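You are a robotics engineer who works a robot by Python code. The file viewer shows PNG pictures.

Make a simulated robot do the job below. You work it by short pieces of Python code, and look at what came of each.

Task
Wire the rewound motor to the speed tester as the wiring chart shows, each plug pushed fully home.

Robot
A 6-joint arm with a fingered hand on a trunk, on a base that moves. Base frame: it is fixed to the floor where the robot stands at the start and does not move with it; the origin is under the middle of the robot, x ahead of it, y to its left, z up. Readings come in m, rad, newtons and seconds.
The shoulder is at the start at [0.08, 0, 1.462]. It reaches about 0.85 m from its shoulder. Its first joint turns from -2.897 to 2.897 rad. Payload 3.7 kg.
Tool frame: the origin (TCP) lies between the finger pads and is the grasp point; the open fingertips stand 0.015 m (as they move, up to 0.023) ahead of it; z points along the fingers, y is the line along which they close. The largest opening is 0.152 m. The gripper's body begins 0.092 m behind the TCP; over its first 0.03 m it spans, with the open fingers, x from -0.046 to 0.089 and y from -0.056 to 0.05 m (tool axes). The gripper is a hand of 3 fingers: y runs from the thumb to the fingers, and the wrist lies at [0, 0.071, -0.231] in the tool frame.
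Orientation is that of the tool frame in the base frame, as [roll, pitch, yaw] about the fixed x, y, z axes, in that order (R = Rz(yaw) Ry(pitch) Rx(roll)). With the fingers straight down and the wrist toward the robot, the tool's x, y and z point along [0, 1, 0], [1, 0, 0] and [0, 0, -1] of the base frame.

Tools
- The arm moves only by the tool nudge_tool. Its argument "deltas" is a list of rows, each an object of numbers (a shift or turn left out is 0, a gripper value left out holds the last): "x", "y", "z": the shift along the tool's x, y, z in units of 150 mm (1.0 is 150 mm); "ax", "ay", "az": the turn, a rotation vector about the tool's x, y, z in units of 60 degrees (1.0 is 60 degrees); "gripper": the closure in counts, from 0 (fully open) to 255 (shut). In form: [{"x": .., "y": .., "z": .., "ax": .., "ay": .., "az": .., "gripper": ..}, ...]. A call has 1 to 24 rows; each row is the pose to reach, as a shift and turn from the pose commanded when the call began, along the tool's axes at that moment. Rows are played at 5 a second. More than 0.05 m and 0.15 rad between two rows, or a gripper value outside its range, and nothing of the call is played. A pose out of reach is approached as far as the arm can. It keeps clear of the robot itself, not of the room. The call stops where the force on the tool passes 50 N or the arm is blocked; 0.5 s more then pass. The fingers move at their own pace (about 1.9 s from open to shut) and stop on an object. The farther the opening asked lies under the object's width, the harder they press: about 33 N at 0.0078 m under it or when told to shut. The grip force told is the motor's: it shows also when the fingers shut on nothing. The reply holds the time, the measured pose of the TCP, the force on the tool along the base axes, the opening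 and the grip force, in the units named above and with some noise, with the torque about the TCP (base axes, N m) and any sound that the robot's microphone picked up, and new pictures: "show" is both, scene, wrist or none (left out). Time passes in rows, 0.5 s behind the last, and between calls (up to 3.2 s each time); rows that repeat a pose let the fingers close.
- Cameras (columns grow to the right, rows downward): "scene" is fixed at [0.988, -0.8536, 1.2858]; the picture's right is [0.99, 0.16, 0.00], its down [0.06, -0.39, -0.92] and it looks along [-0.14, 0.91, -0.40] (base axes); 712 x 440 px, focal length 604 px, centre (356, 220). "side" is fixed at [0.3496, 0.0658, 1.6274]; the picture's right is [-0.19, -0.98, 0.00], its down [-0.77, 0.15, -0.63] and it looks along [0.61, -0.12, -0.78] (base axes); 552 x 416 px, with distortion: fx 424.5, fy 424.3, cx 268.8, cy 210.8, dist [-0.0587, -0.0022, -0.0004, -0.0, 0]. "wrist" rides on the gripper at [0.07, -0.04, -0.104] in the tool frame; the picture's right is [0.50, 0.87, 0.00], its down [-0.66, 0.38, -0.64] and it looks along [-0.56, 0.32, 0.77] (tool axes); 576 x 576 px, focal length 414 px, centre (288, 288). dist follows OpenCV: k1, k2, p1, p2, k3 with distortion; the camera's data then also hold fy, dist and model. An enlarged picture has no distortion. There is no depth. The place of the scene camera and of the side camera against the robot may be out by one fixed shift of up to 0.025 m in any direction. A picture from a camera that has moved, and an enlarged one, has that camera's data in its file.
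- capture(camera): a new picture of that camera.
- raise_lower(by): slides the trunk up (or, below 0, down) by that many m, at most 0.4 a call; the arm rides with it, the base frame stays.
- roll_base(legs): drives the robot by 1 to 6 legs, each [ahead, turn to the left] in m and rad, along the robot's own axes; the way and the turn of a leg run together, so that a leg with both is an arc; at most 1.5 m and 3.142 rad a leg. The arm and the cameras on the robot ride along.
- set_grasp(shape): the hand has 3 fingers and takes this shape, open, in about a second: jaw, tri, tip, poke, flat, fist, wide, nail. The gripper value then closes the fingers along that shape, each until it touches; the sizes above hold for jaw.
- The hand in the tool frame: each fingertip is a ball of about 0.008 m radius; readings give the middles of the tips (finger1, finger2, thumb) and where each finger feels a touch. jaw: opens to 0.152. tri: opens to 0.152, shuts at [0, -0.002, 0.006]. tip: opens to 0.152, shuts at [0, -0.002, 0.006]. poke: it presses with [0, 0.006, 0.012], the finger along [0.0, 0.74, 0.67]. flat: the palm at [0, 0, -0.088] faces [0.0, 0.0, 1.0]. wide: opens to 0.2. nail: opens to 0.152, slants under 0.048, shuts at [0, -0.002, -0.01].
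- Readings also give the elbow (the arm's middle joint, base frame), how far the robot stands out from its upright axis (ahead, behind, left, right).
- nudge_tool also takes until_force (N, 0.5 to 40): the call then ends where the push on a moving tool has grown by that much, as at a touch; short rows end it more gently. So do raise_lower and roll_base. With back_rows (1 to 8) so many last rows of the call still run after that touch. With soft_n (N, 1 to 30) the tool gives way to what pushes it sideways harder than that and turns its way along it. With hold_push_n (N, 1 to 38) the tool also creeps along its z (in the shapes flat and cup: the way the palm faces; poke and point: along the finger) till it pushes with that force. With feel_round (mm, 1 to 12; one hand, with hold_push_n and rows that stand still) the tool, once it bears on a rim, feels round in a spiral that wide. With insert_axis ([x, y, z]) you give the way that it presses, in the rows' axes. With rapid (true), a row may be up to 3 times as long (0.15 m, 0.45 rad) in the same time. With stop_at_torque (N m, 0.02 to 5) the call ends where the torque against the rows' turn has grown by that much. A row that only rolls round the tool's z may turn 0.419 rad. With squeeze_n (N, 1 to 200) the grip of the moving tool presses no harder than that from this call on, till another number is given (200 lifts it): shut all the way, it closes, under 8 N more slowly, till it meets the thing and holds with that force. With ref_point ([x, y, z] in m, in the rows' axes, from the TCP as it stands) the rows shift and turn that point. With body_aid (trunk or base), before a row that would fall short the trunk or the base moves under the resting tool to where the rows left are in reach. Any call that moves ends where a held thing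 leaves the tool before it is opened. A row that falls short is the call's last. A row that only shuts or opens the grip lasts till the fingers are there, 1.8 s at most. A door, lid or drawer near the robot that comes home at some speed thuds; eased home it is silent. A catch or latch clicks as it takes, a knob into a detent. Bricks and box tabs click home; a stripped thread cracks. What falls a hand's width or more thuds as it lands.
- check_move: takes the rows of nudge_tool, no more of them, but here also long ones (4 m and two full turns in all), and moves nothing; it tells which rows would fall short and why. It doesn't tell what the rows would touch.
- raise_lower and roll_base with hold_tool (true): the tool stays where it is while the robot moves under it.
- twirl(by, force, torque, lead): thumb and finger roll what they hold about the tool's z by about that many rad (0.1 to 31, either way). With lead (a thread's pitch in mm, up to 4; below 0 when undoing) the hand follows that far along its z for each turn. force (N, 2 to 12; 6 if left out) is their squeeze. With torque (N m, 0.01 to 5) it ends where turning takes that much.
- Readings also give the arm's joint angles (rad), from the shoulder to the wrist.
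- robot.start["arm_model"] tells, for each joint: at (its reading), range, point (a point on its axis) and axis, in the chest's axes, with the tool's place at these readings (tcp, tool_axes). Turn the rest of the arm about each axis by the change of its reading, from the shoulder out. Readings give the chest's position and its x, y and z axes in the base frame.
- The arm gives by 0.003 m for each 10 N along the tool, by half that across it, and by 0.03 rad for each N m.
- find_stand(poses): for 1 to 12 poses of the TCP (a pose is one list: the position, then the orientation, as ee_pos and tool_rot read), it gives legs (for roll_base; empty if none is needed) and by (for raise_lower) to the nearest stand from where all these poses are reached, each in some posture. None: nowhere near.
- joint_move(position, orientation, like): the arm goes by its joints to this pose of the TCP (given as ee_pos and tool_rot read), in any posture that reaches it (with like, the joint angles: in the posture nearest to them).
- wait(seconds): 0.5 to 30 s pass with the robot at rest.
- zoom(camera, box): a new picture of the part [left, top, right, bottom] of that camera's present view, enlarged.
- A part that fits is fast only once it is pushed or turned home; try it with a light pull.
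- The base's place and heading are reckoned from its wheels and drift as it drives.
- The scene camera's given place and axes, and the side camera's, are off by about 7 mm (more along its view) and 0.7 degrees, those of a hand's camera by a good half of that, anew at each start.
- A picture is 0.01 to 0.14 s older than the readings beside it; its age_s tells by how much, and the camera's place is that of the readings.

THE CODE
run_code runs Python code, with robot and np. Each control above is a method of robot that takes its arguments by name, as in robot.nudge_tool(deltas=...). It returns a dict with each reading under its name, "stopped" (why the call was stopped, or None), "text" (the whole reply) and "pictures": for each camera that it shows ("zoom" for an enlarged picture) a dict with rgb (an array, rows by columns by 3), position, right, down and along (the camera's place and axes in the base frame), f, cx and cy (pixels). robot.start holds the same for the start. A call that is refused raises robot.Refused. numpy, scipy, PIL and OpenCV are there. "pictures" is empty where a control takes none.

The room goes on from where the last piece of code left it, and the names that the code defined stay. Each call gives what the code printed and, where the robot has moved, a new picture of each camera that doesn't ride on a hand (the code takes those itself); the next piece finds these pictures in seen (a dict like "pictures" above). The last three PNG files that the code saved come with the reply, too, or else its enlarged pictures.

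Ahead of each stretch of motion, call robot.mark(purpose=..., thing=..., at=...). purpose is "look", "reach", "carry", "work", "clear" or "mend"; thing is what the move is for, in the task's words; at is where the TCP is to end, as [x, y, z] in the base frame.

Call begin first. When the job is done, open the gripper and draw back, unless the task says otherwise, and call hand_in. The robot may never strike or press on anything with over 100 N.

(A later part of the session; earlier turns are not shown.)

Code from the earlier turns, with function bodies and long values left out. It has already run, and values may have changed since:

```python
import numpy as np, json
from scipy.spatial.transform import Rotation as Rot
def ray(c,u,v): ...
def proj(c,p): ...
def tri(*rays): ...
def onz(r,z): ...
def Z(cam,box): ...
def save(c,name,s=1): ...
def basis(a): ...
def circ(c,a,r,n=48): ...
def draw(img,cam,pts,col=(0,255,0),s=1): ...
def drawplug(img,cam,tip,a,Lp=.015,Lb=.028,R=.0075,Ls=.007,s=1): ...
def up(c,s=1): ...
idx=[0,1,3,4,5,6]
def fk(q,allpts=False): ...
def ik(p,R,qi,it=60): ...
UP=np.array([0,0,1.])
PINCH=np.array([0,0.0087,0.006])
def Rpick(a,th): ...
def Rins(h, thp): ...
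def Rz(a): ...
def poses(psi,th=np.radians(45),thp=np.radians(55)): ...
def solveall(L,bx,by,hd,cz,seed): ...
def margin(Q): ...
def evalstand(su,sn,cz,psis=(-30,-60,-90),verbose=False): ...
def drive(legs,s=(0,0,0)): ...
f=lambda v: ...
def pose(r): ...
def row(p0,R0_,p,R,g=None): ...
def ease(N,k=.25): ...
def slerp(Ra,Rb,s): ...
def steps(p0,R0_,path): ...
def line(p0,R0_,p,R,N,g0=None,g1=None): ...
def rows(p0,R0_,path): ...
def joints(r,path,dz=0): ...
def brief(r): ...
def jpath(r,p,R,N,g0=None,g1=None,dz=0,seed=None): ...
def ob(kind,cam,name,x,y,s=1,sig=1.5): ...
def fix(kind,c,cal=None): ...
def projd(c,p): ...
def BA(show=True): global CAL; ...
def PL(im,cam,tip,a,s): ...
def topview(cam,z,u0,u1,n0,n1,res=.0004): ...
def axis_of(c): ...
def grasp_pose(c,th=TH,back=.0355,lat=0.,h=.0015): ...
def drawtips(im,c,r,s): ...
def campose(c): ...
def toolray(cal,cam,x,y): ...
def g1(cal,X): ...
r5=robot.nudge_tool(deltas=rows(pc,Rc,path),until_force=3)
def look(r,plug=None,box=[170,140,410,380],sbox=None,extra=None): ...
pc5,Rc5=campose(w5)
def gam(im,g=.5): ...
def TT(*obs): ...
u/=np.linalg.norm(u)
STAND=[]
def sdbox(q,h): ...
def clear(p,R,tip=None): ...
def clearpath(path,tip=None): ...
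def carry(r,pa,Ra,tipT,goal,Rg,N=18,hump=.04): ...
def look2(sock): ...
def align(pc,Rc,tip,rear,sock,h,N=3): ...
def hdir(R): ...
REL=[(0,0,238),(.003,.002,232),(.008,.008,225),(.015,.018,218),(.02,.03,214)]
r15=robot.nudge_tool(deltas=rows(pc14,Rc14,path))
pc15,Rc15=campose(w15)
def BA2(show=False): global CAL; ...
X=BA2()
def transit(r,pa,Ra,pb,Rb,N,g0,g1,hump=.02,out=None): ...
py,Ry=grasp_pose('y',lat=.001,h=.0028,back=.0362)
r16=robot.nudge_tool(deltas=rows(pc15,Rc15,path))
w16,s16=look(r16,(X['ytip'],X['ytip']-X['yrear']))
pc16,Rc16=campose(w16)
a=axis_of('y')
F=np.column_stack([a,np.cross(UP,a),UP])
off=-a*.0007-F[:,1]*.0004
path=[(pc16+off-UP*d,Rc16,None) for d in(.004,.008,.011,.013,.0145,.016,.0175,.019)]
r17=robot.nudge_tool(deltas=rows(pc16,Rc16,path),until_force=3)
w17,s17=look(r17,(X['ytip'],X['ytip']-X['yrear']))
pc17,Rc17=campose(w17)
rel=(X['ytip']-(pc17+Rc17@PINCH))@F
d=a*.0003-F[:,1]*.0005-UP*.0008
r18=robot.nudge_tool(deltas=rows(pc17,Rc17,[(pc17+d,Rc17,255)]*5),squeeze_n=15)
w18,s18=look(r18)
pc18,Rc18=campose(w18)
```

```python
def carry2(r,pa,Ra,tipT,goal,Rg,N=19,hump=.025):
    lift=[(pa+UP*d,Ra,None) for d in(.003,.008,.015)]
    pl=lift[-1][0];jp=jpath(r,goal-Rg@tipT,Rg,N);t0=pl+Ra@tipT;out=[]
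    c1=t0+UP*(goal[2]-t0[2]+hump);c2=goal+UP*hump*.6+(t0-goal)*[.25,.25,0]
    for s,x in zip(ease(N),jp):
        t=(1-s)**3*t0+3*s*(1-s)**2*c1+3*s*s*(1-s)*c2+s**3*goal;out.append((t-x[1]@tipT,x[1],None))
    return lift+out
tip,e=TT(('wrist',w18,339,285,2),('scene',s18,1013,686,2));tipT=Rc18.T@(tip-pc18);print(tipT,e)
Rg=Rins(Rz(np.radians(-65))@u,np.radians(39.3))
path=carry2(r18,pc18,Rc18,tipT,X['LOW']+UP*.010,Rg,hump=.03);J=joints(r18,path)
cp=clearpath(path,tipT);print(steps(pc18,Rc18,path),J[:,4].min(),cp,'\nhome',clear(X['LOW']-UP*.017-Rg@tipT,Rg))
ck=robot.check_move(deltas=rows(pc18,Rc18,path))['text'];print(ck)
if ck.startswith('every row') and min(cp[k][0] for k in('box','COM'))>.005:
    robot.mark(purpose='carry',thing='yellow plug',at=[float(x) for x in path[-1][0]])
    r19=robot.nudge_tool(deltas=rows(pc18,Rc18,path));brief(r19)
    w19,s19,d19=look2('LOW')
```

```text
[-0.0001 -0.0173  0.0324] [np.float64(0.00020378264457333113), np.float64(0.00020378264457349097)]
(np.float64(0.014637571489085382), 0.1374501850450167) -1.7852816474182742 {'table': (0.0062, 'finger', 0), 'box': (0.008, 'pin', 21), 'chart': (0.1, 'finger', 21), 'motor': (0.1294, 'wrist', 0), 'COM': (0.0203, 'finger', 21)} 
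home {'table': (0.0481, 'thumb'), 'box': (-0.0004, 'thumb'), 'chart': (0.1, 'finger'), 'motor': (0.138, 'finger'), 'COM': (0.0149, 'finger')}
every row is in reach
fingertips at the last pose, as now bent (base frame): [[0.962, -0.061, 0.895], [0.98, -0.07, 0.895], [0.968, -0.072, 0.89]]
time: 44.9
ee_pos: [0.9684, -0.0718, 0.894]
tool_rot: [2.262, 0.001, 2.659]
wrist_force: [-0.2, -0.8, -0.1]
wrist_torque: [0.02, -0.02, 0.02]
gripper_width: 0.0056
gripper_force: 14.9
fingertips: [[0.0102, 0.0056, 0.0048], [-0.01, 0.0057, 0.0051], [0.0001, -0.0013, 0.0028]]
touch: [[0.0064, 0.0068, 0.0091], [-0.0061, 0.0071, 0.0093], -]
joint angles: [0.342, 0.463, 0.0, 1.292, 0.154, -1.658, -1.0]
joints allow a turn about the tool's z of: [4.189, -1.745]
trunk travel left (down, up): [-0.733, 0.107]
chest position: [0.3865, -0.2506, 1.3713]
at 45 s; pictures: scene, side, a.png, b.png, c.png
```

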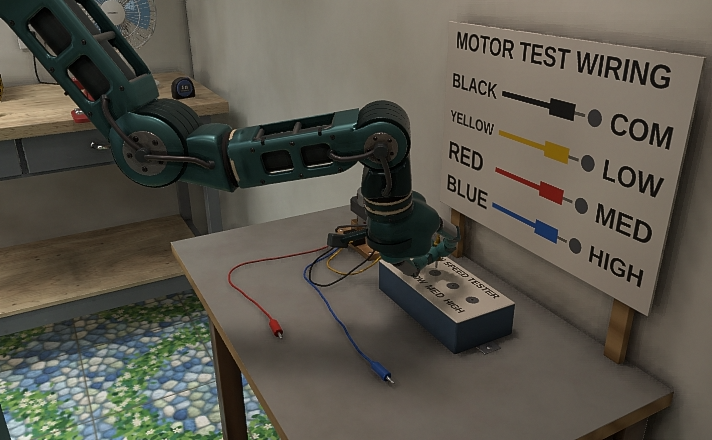

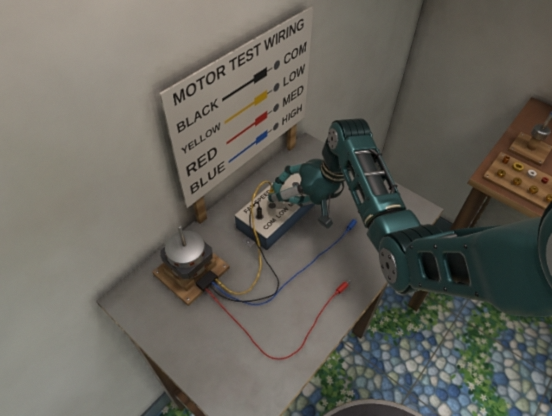

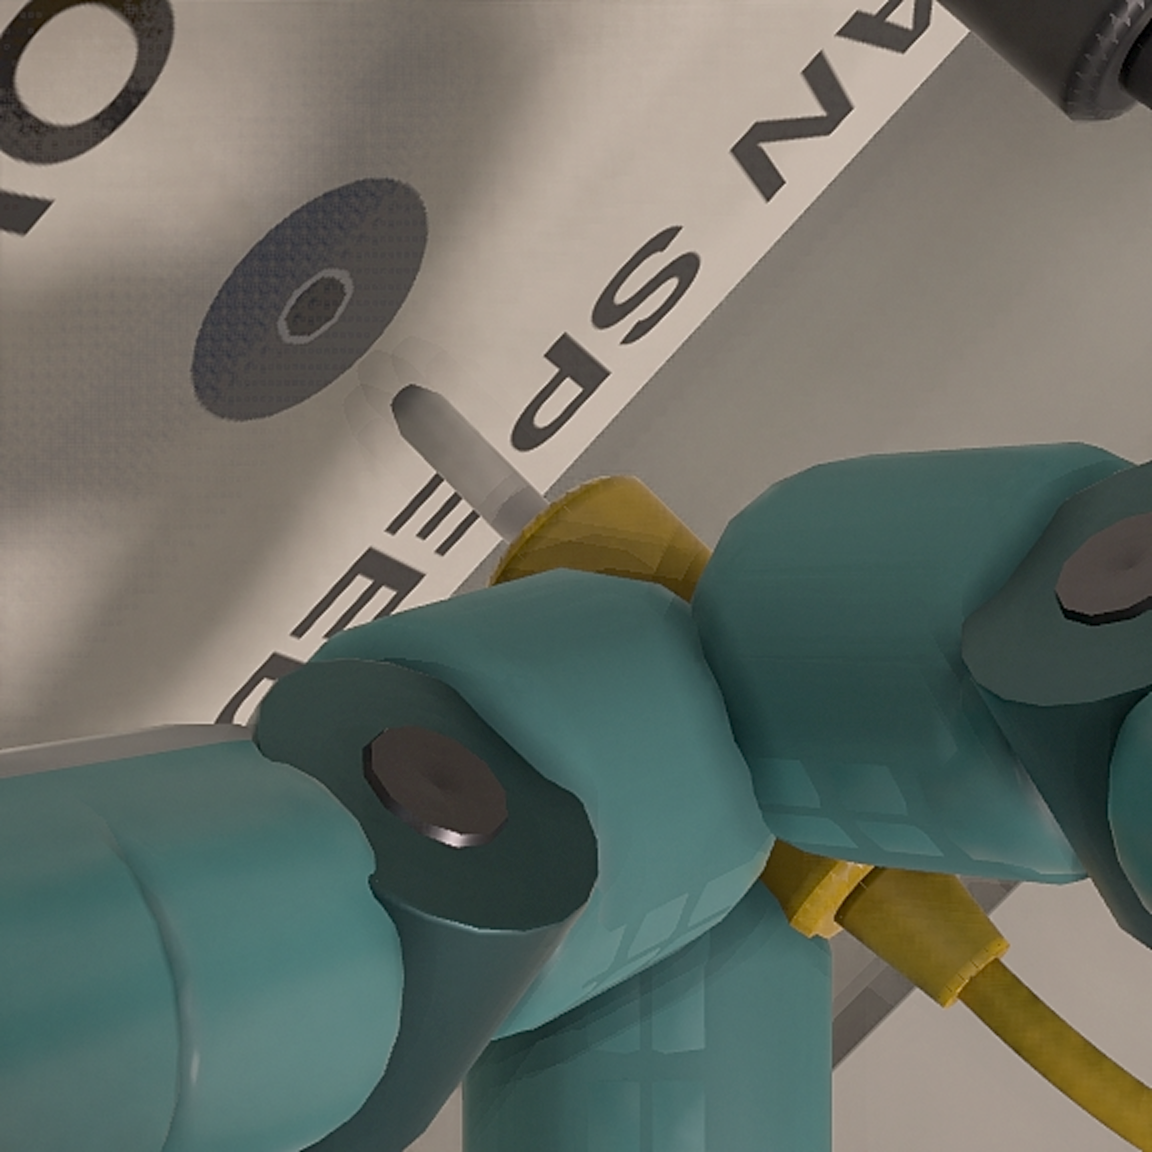

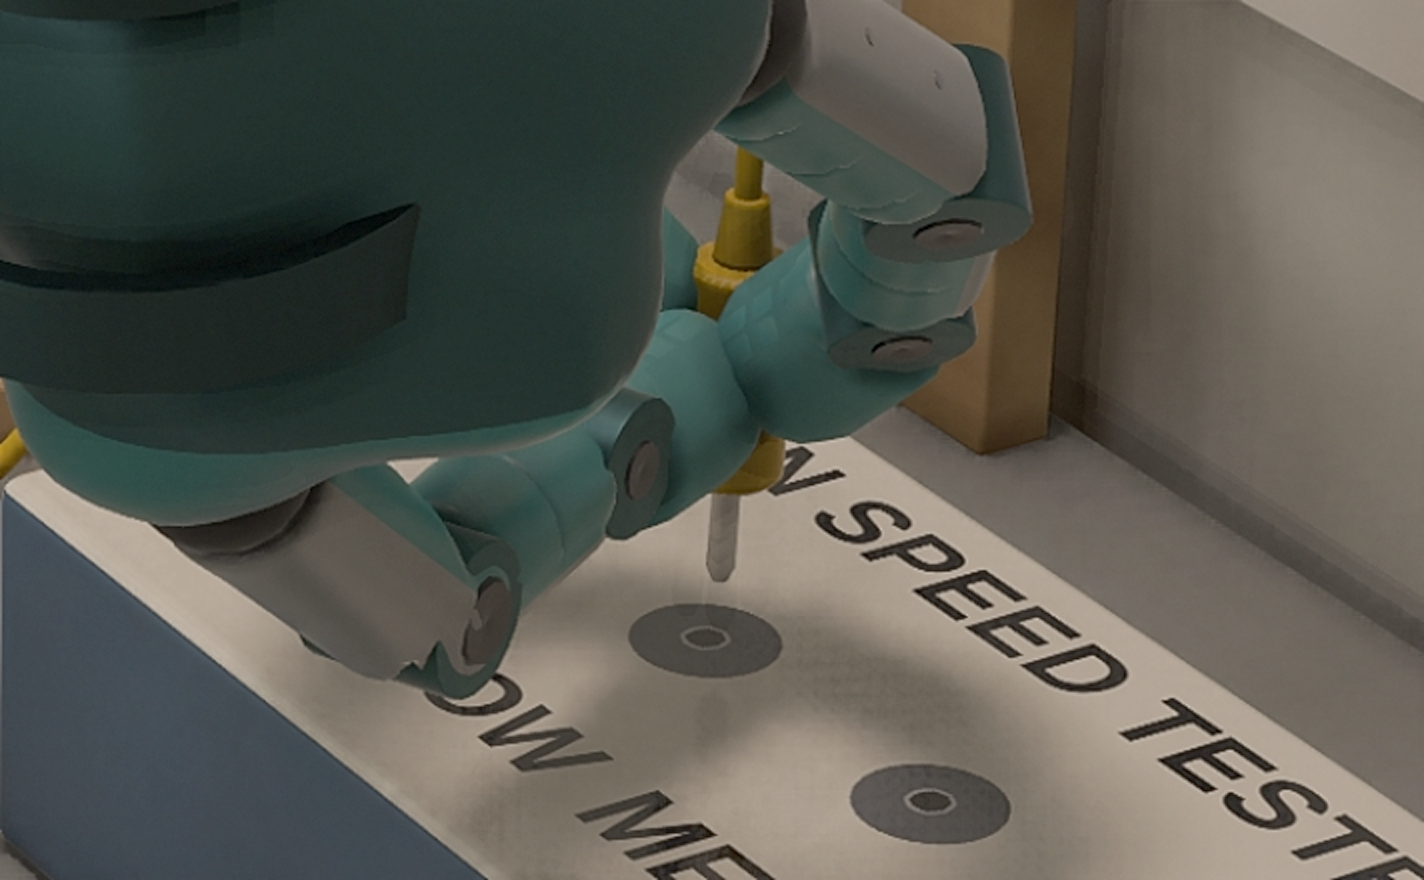

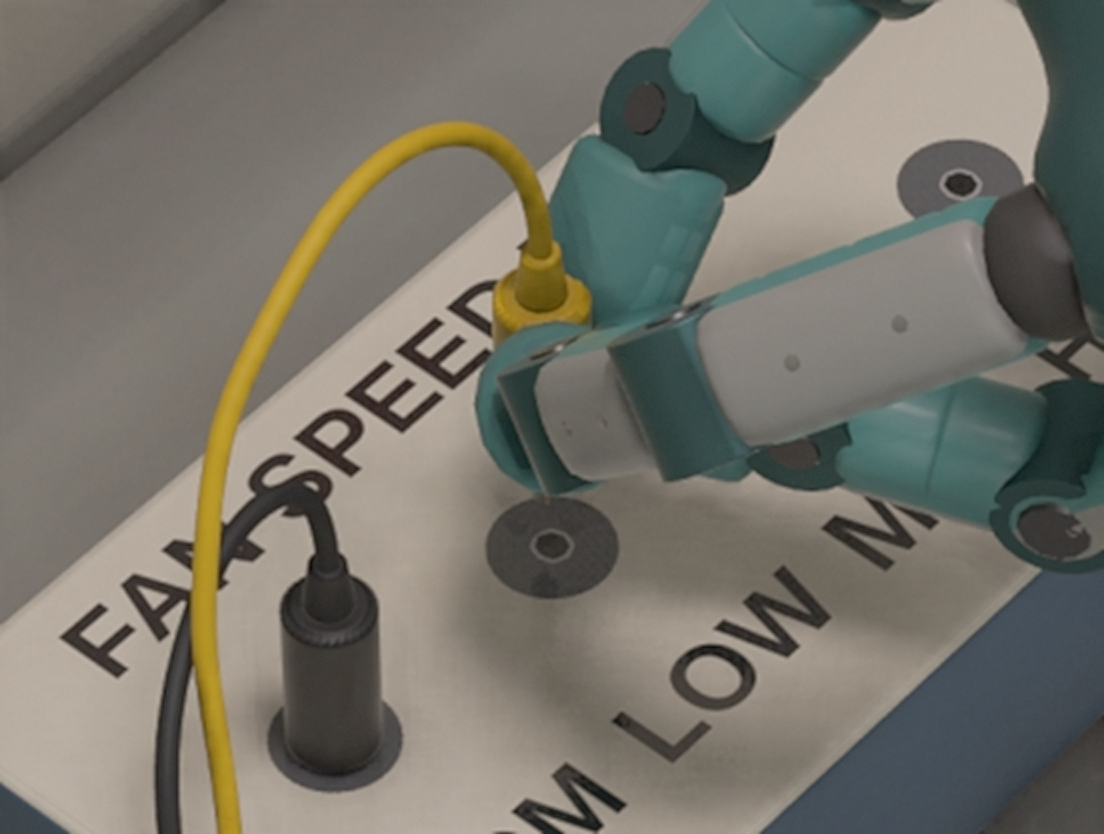

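```python
def measure(w,s,d,tipw,tips,rearw,rears,reard,sw,ss,sd=None):
    tip,e1=TT(('wrist',w,*tipw,2),('scene',s,*tips,2))
    ro=[('wrist',w,*rearw,2)]+([('scene',s,*rears,2)] if rears else [])+([('side',d,*reard,2)] if reard else [])
    rear,e2=TT(*(ro[:2]));so,e3=TT(('wrist',w,*sw,2),('scene',s,*ss,2))
    ax=tip-rear;print('tip-sock',tip-so,'len',np.linalg.norm(ax),'axis',ax/np.linalg.norm(ax),np.round([e1[0],e2[0],e3[0]],4))
    if len(ro)==3:print('rear (3 cams) diff',TT(*ro)[0]-rear,'sock',TT(('wrist',w,*sw,2),('scene',s,*ss,2),('side',d,*sd,2))[0]-so)
    return tip,rear,so
def insert_path(pc,Rc,tip,rear,so,deep=.023):
    path=align(pc,Rc,tip,rear,so,.003,N=3);p,R,_=path[-1]
    ds=list(np.arange(.002,.0151,.0026))+list(np.linspace(.017,.003+deep,6))
    return [(x[0],x[1],255) for x in path]+[(p-UP*d,R,255) for d in ds]
tip,rear,so=measure(w19,s19,d19,(404,397),(718,579),(979,975),(747,197),(542,254),(316,306),(704,638),(552,545))
pc19,Rc19=campose(w19);path=insert_path(pc19,Rc19,tip,rear,so)
robot.mark(purpose='work',thing='yellow plug',at=[float(x) for x in path[2][0]-UP*.0175])
r20=robot.nudge_tool(deltas=rows(pc19,Rc19,path),until_force=15,squeeze_n=25);brief(r20)
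w20,s20,d20=look2('LOW');pc20,Rc20=campose(w20);print(pc20-pc19,path[-1][0]-pc19)
```

```text
tip-sock [0.0013 0.0007 0.0076] len 0.04947421563759497 axis [-0.0208 -0.0208 -0.9996] [0.     0.0001 0.0001]
rear (3 cams) diff [-0.      0.0001 -0.0001] sock [ 0.0002  0.0004 -0.0002]
time: 48.1
ee_pos: [0.9647, -0.075, 0.8707]
tool_rot: [2.225, 0.016, 2.659]
wrist_force: [0.2, 0.7, 12.9]
wrist_torque: [0.16, -0.07, -0.02]
gripper_width: 0.0067
gripper_force: 25.0
fingertips: [[0.0102, 0.0056, 0.0048], [-0.01, 0.0057, 0.0051], [-0.0002, 0.0007, 0.0006]]
touch: [[0.0053, 0.0064, 0.0104], [-0.0057, 0.0071, 0.0091], -]
joint angles: [0.358, 0.438, 0.0, 1.215, 0.182, -1.529, -1.035]
joints allow a turn about the tool's z of: [1.571, -1.571]
trunk travel left (down, up): [-0.733, 0.107]
chest position: [0.3841, -0.2515, 1.3731]
heard: snap
[-0.0032 -0.0015 -0.0239] [-0.002  -0.0014 -0.031 ]
at 48 s; pictures: scene, side, a.png, b.png, c.png
```

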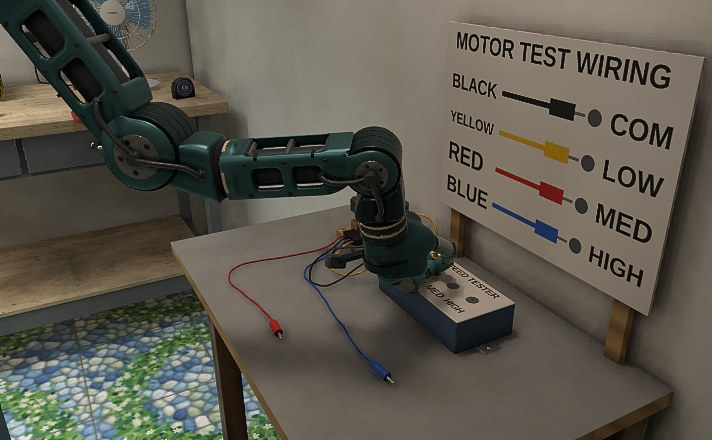

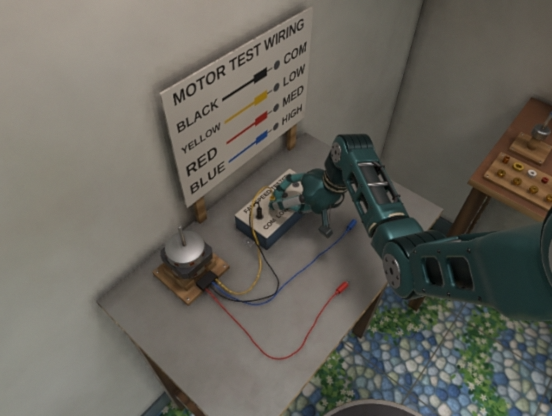

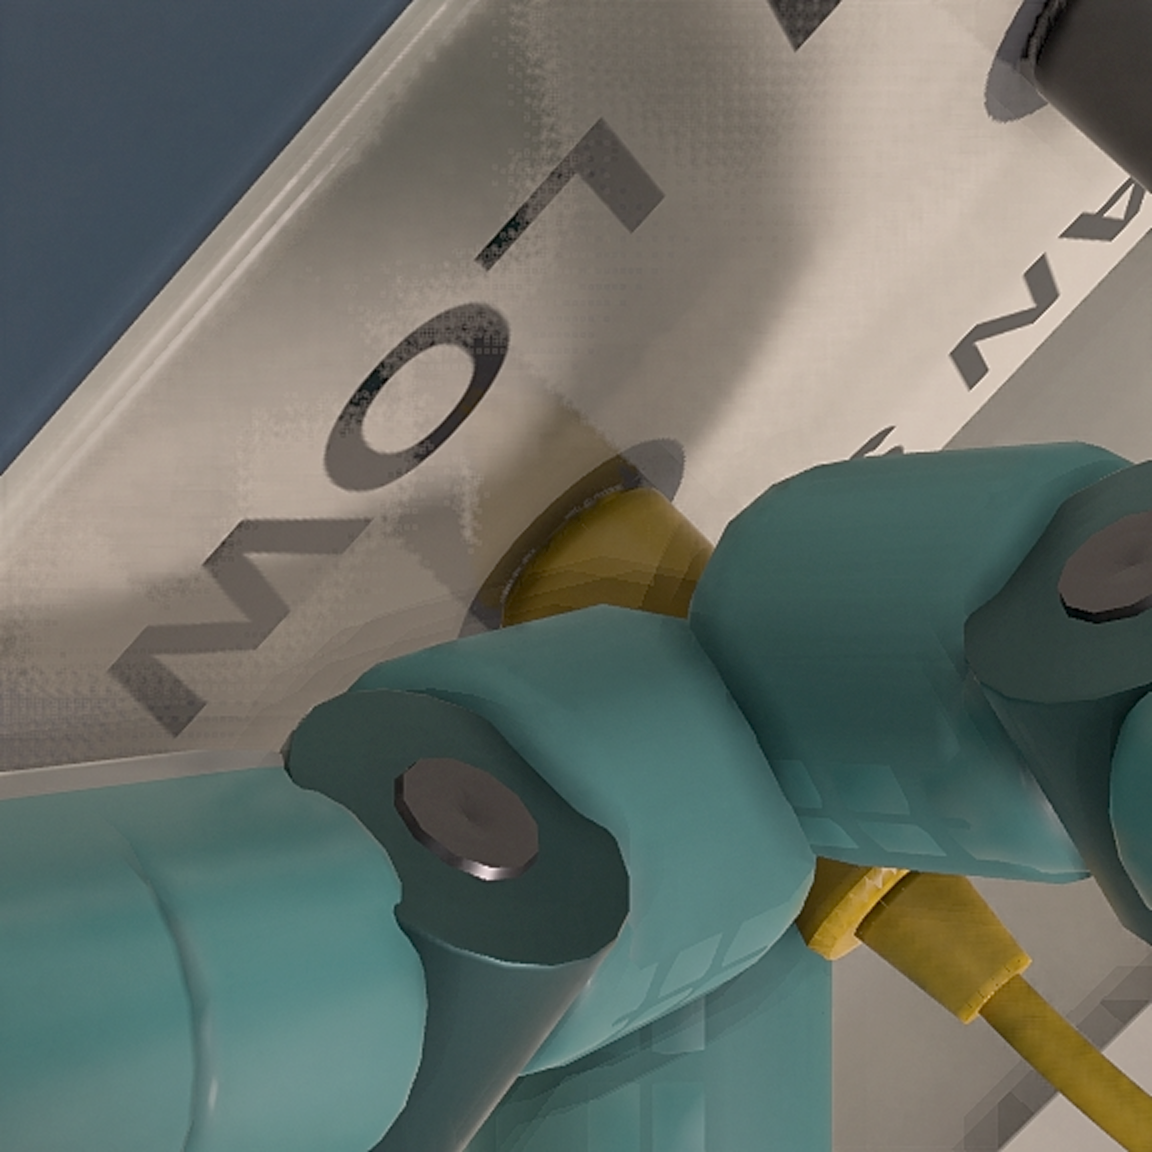

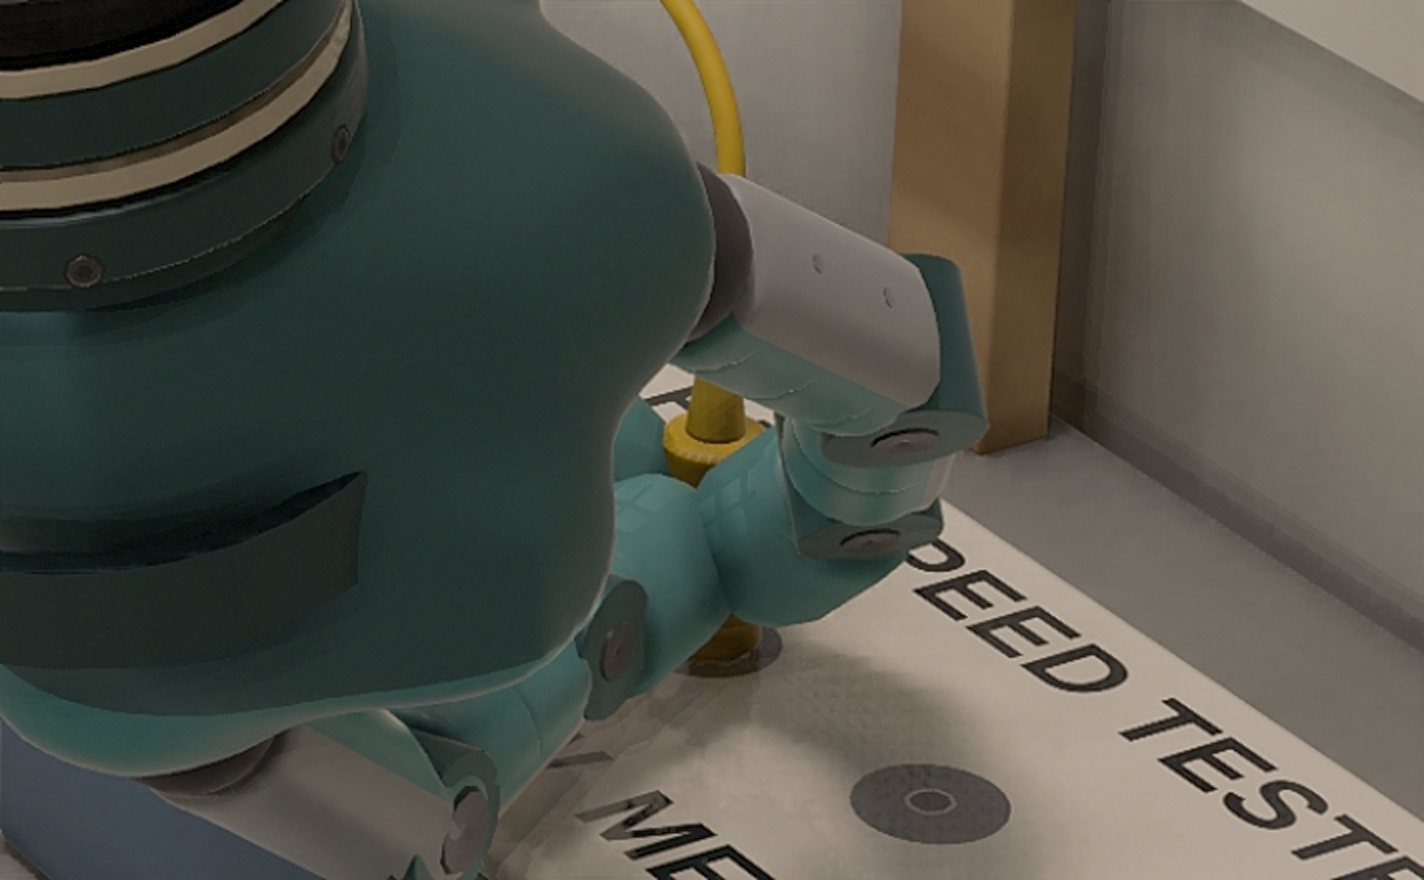

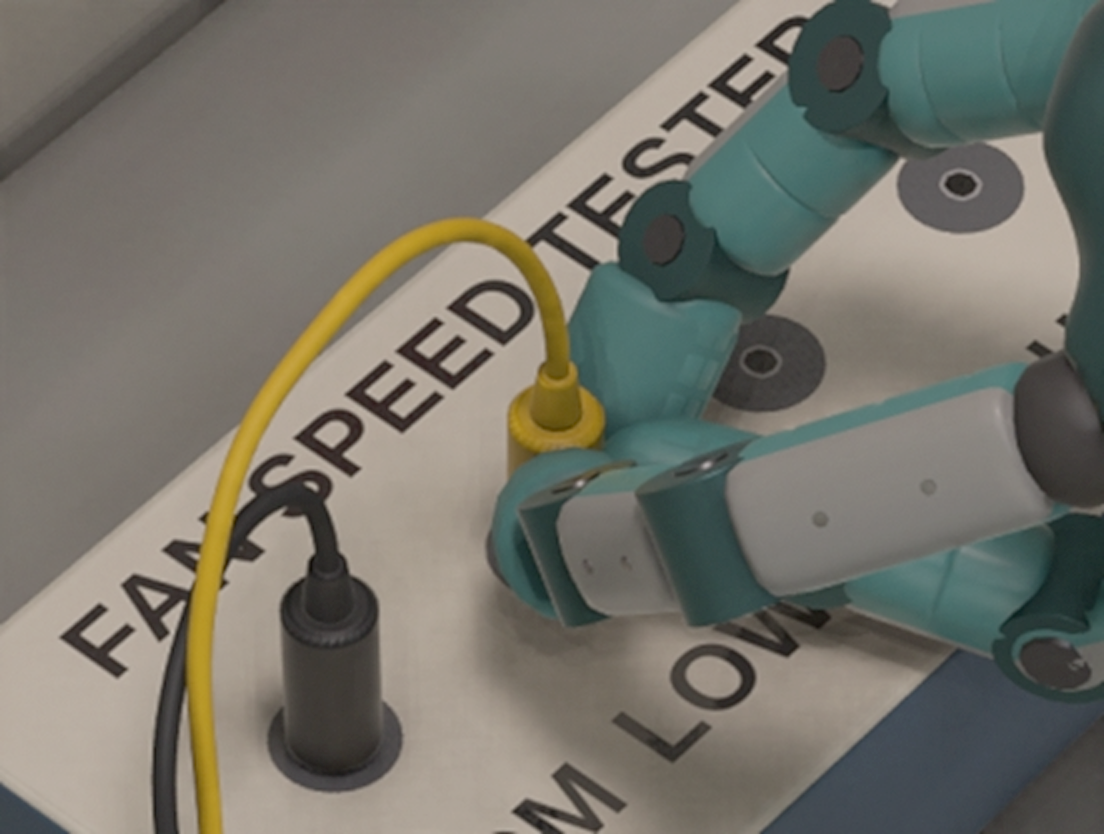

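```python
r21=robot.nudge_tool(deltas=rows(pc20,Rc20,[(pc20+UP*d,Rc20,None) for d in(.004,.008,.011)]));brief(r21)
w21=Z('wrist',[170,130,370,330]);save(gam(up(w21,2),.75),'a.png');pc21,Rc21=campose(w21);print(pc21-pc20)
# plan release + way to red
def release_path(pc,Rc):
    h=hdir(Rc);return [(pc+h*b+UP*z,Rc,g) for b,z,g in REL]
def rel_transit(r,pc,Rc,pb,Rb,g1,N=19,hump=.03,out=None):
    rp=release_path(pc,Rc);pe=rp[-1][0]
    rr=dict(r);q=joints(r,rp)[-1][:6];ja=list(r['joint angles'])
    for i,k in enumerate(idx):ja[k]=q[i]
    rr['joint angles']=ja;rr['ee_pos']=list(pe);rr['tool_rot']=list(Rot.from_matrix(Rc).as_euler('xyz'))
    return rp,transit(rr,pe,Rc,pb,Rb,N,214,g1,hump,out)
STAND[:]=['COM','LOW']
for th in(40,44):
    pr,Rr=grasp_pose('r',th=np.radians(th),h=.0028,back=.0362)
    rp,tp_=rel_transit(r21,pc21,Rc21,pr+UP*.014,Rr,210,hump=.0)
    path=rp+tp_;J=joints(r21,path);print(th,steps(pc21,Rc21,path),J[:,4].min(),J[:,6].max(),clearpath(tp_),J[-1])
    print(robot.check_move(deltas=rows(pc21,Rc21,path))['text'])
```

```text
time: 48.9
ee_pos: [0.9646, -0.075, 0.8711]
tool_rot: [2.239, 0.008, 2.659]
wrist_force: [0.6, 0.7, -4.0]
wrist_torque: [-0.05, -0.01, -0.04]
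gripper_width: 0.0064
gripper_force: 24.8
fingertips: [[0.0102, 0.0056, 0.0048], [-0.01, 0.0057, 0.0051], [-0.0002, 0.0007, 0.0006]]
touch: [[0.0058, 0.0072, 0.0096], [-0.0041, 0.0064, 0.0088], -]
joint angles: [0.354, 0.438, 0.0, 1.232, 0.171, -1.559, -1.026]
joints allow a turn about the tool's z of: [4.189, -1.745]
trunk travel left (down, up): [-0.733, 0.107]
chest position: [0.3866, -0.2516, 1.372]
[ 0.0013 -0.001   0.0008]
40 (np.float64(0.019436118070719516), 0.12138362741852422) -1.9943084338827555 9.965186050366238e-06 {'table': (0.0158, 'finger', 18), 'box': (0.0358, 'thumb', 0), 'chart': (0.1216, 'finger', 0), 'motor': (0.129, 'wrist', 16), 'COM': (0.041, 'finger', 0), 'LOW': (0.0171, 'finger', 0)} [-0.4756  0.0037  1.448  -1.3512 -1.8597 -1.3907  0.    ]
every row is in reach
fingertips at the last pose, as now bent (base frame): [[0.745, -0.168, 0.827], [0.761, -0.158, 0.827], [0.754, -0.164, 0.834]]
44 (np.float64(0.01941647503791723), 0.1255982279928744) -2.00713 0.002772667719398489 {'table': (0.0159, 'finger', 18), 'box': (0.0358, 'thumb', 0), 'chart': (0.1215, 'finger', 0), 'motor': (0.1224, 'wrist', 15), 'COM': (0.041, 'finger', 0), 'LOW': (0.0171, 'finger', 0)} [-0.5058  0.0256  1.3663 -1.3982 -1.8915 -1.3447  0.    ]
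every row is in reach
fingertips at the last pose, as now bent (base frame): [[0.744, -0.168, 0.827], [0.761, -0.157, 0.828], [0.753, -0.164, 0.834]]
at 49 s; pictures: scene, side, a.png
```

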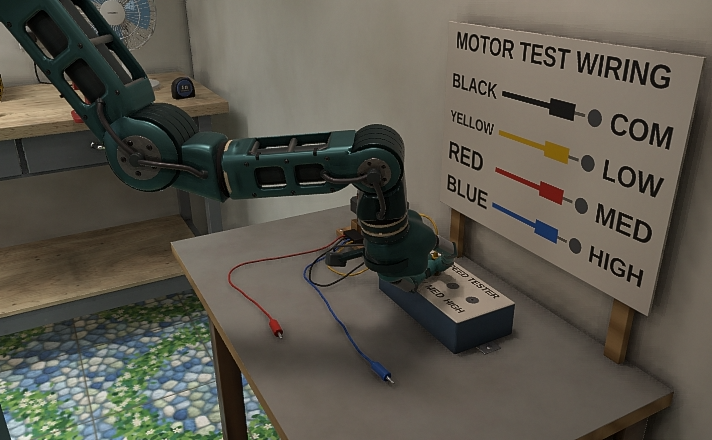

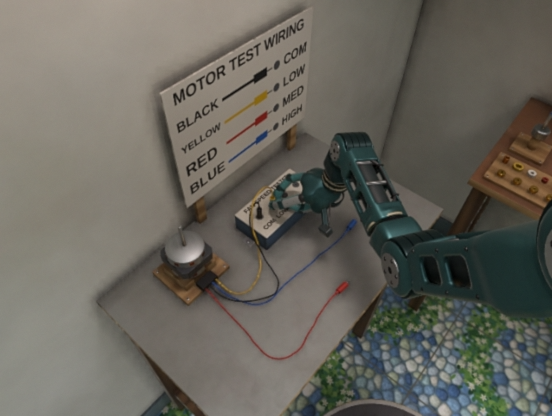

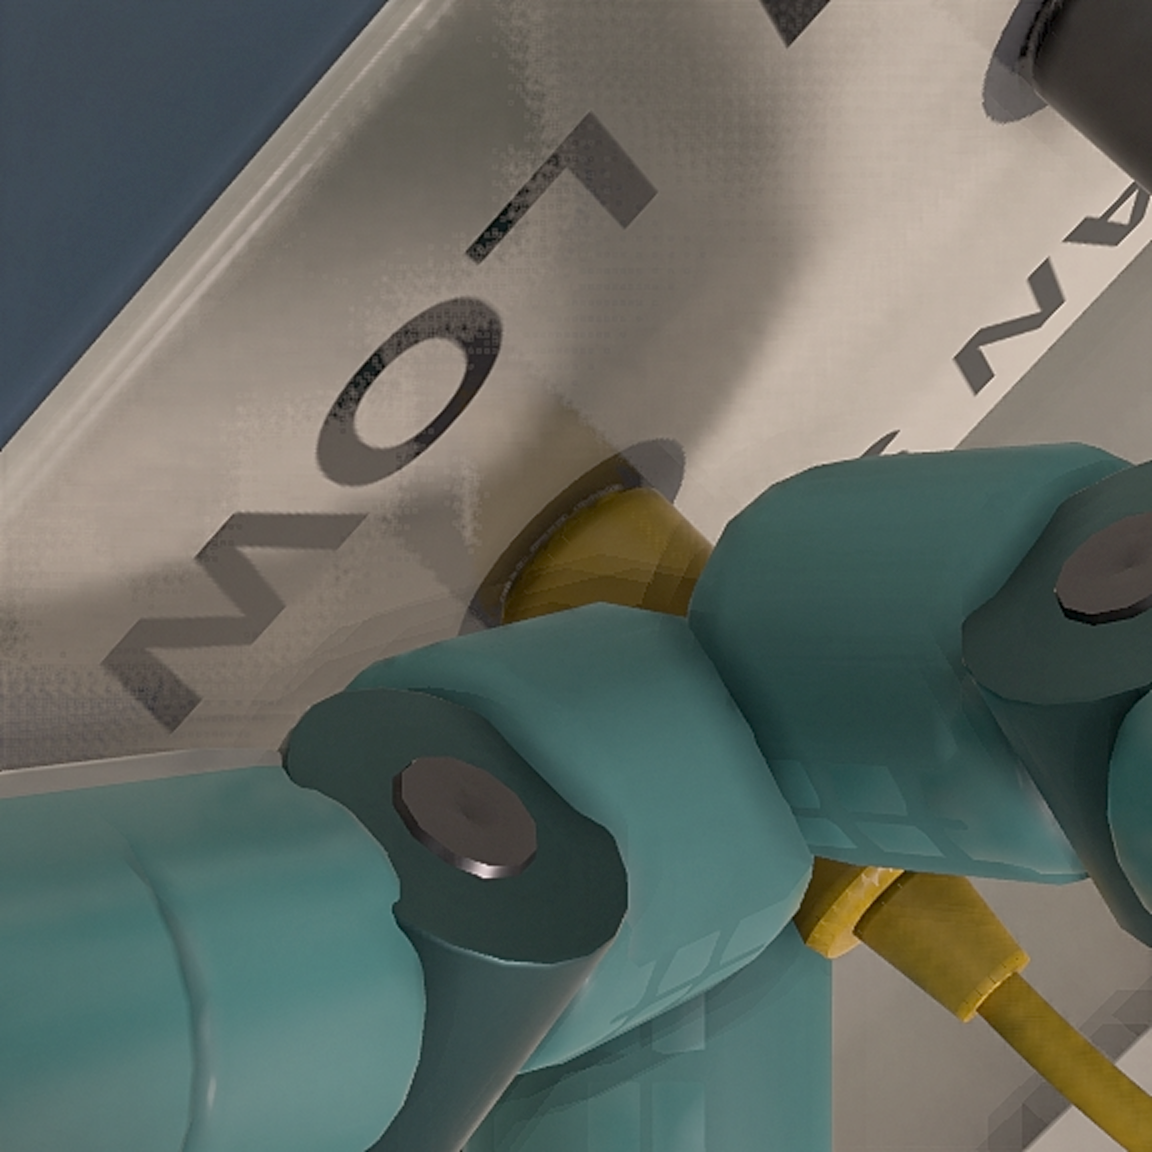

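```python
pcm=pc21+UP*.003
pr,Rr=grasp_pose('r',h=.0028,back=.0362)
rp,tp_=rel_transit(r21,pcm,Rc21,pr+UP*.014,Rr,210,N=17,hump=-.01)
path=rp+tp_;J=joints(r21,path);print(steps(pcm,Rc21,path),J[:,4].min(),clearpath(tp_))
ck=robot.check_move(deltas=rows(pcm,Rc21,path))['text'];print(ck)
if ck.startswith('every row'):
    robot.mark(purpose='clear',thing='yellow plug',at=[float(x) for x in rp[-1][0]])
    r22=robot.nudge_tool(deltas=rows(pcm,Rc21,rp));brief(r22)
    w22,s22,d22=look2('LOW');pc22,Rc22=campose(w22)
    tp_=transit(r22,pc22,Rc22,pr+UP*.014,Rr,17,214,210,hump=-.01);print(steps(pc22,Rc22,tp_))
    robot.mark(purpose='reach',thing='red plug',at=[float(x) for x in pr])
    r23=robot.nudge_tool(deltas=rows(pc22,Rc22,tp_));brief(r23)
    w23,s23=look(r23,(X['rtip'],X['rtip']-X['rrear']));pc23,Rc23=campose(w23);save(gam(up(w22,2),.75),'c.png')
    a=axis_of('r');F=np.column_stack([a,np.cross(UP,a),UP]);print([(X[k]-(pc23+Rc23@PINCH))@F for k in('rtip','rrear')])
```

```text
(np.float64(0.0217731791543628), 0.1357481543558569) -1.9889283890386666 {'table': (0.0158, 'finger', 16), 'box': (0.0386, 'thumb', 0), 'chart': (0.1219, 'finger', 0), 'motor': (0.1287, 'wrist', 14), 'COM': (0.0419, 'finger', 0), 'LOW': (0.0186, 'finger', 0)}
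every row is in reach
fingertips at the last pose, as now bent (base frame): [[0.745, -0.168, 0.824], [0.761, -0.158, 0.824], [0.754, -0.164, 0.831]]
time: 50.9
ee_pos: [0.9557, -0.0918, 0.9053]
tool_rot: [2.236, 0.01, 2.658]
wrist_force: [0.6, -0.2, -0.4]
wrist_torque: [0.03, 0.01, 0.0]
gripper_width: 0.0232
gripper_force: 0.1
fingertips: [[0.0186, 0.01, 0.007], [-0.0168, 0.0101, 0.006], [0.0008, -0.0209, 0.0057]]
joint angles: [0.396, 0.408, 0.0, 1.407, 0.178, -1.703, -1.042]
joints allow a turn about the tool's z of: [4.189, -1.745]
trunk travel left (down, up): [-0.733, 0.107]
chest position: [0.3875, -0.2508, 1.3728]
(np.float64(0.02172451209245517), 0.13584459007764335)
time: 54.7
ee_pos: [0.754, -0.1639, 0.8317]
tool_rot: [-2.444, -0.001, -2.57]
wrist_force: [-1.0, 0.5, -0.8]
wrist_torque: [0.03, 0.0, -0.01]
gripper_width: 0.0253
gripper_force: 0.0
fingertips: [[0.0182, 0.0111, 0.0075], [-0.0182, 0.0105, 0.007], [-0.0008, -0.0225, 0.0056]]
joint angles: [-0.475, 0.003, 0.0, 1.44, -1.349, -1.854, -1.384]
joints allow a turn about the tool's z of: [0.175, -1.571]
trunk travel left (down, up): [-0.733, 0.107]
chest position: [0.3874, -0.2508, 1.3728]
[array([ 0.0369, -0.0002, -0.0153]), array([-0.0133, -0.0002, -0.0144])]
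at 55 s; pictures: scene, side, a.png, b.png, c.png
```

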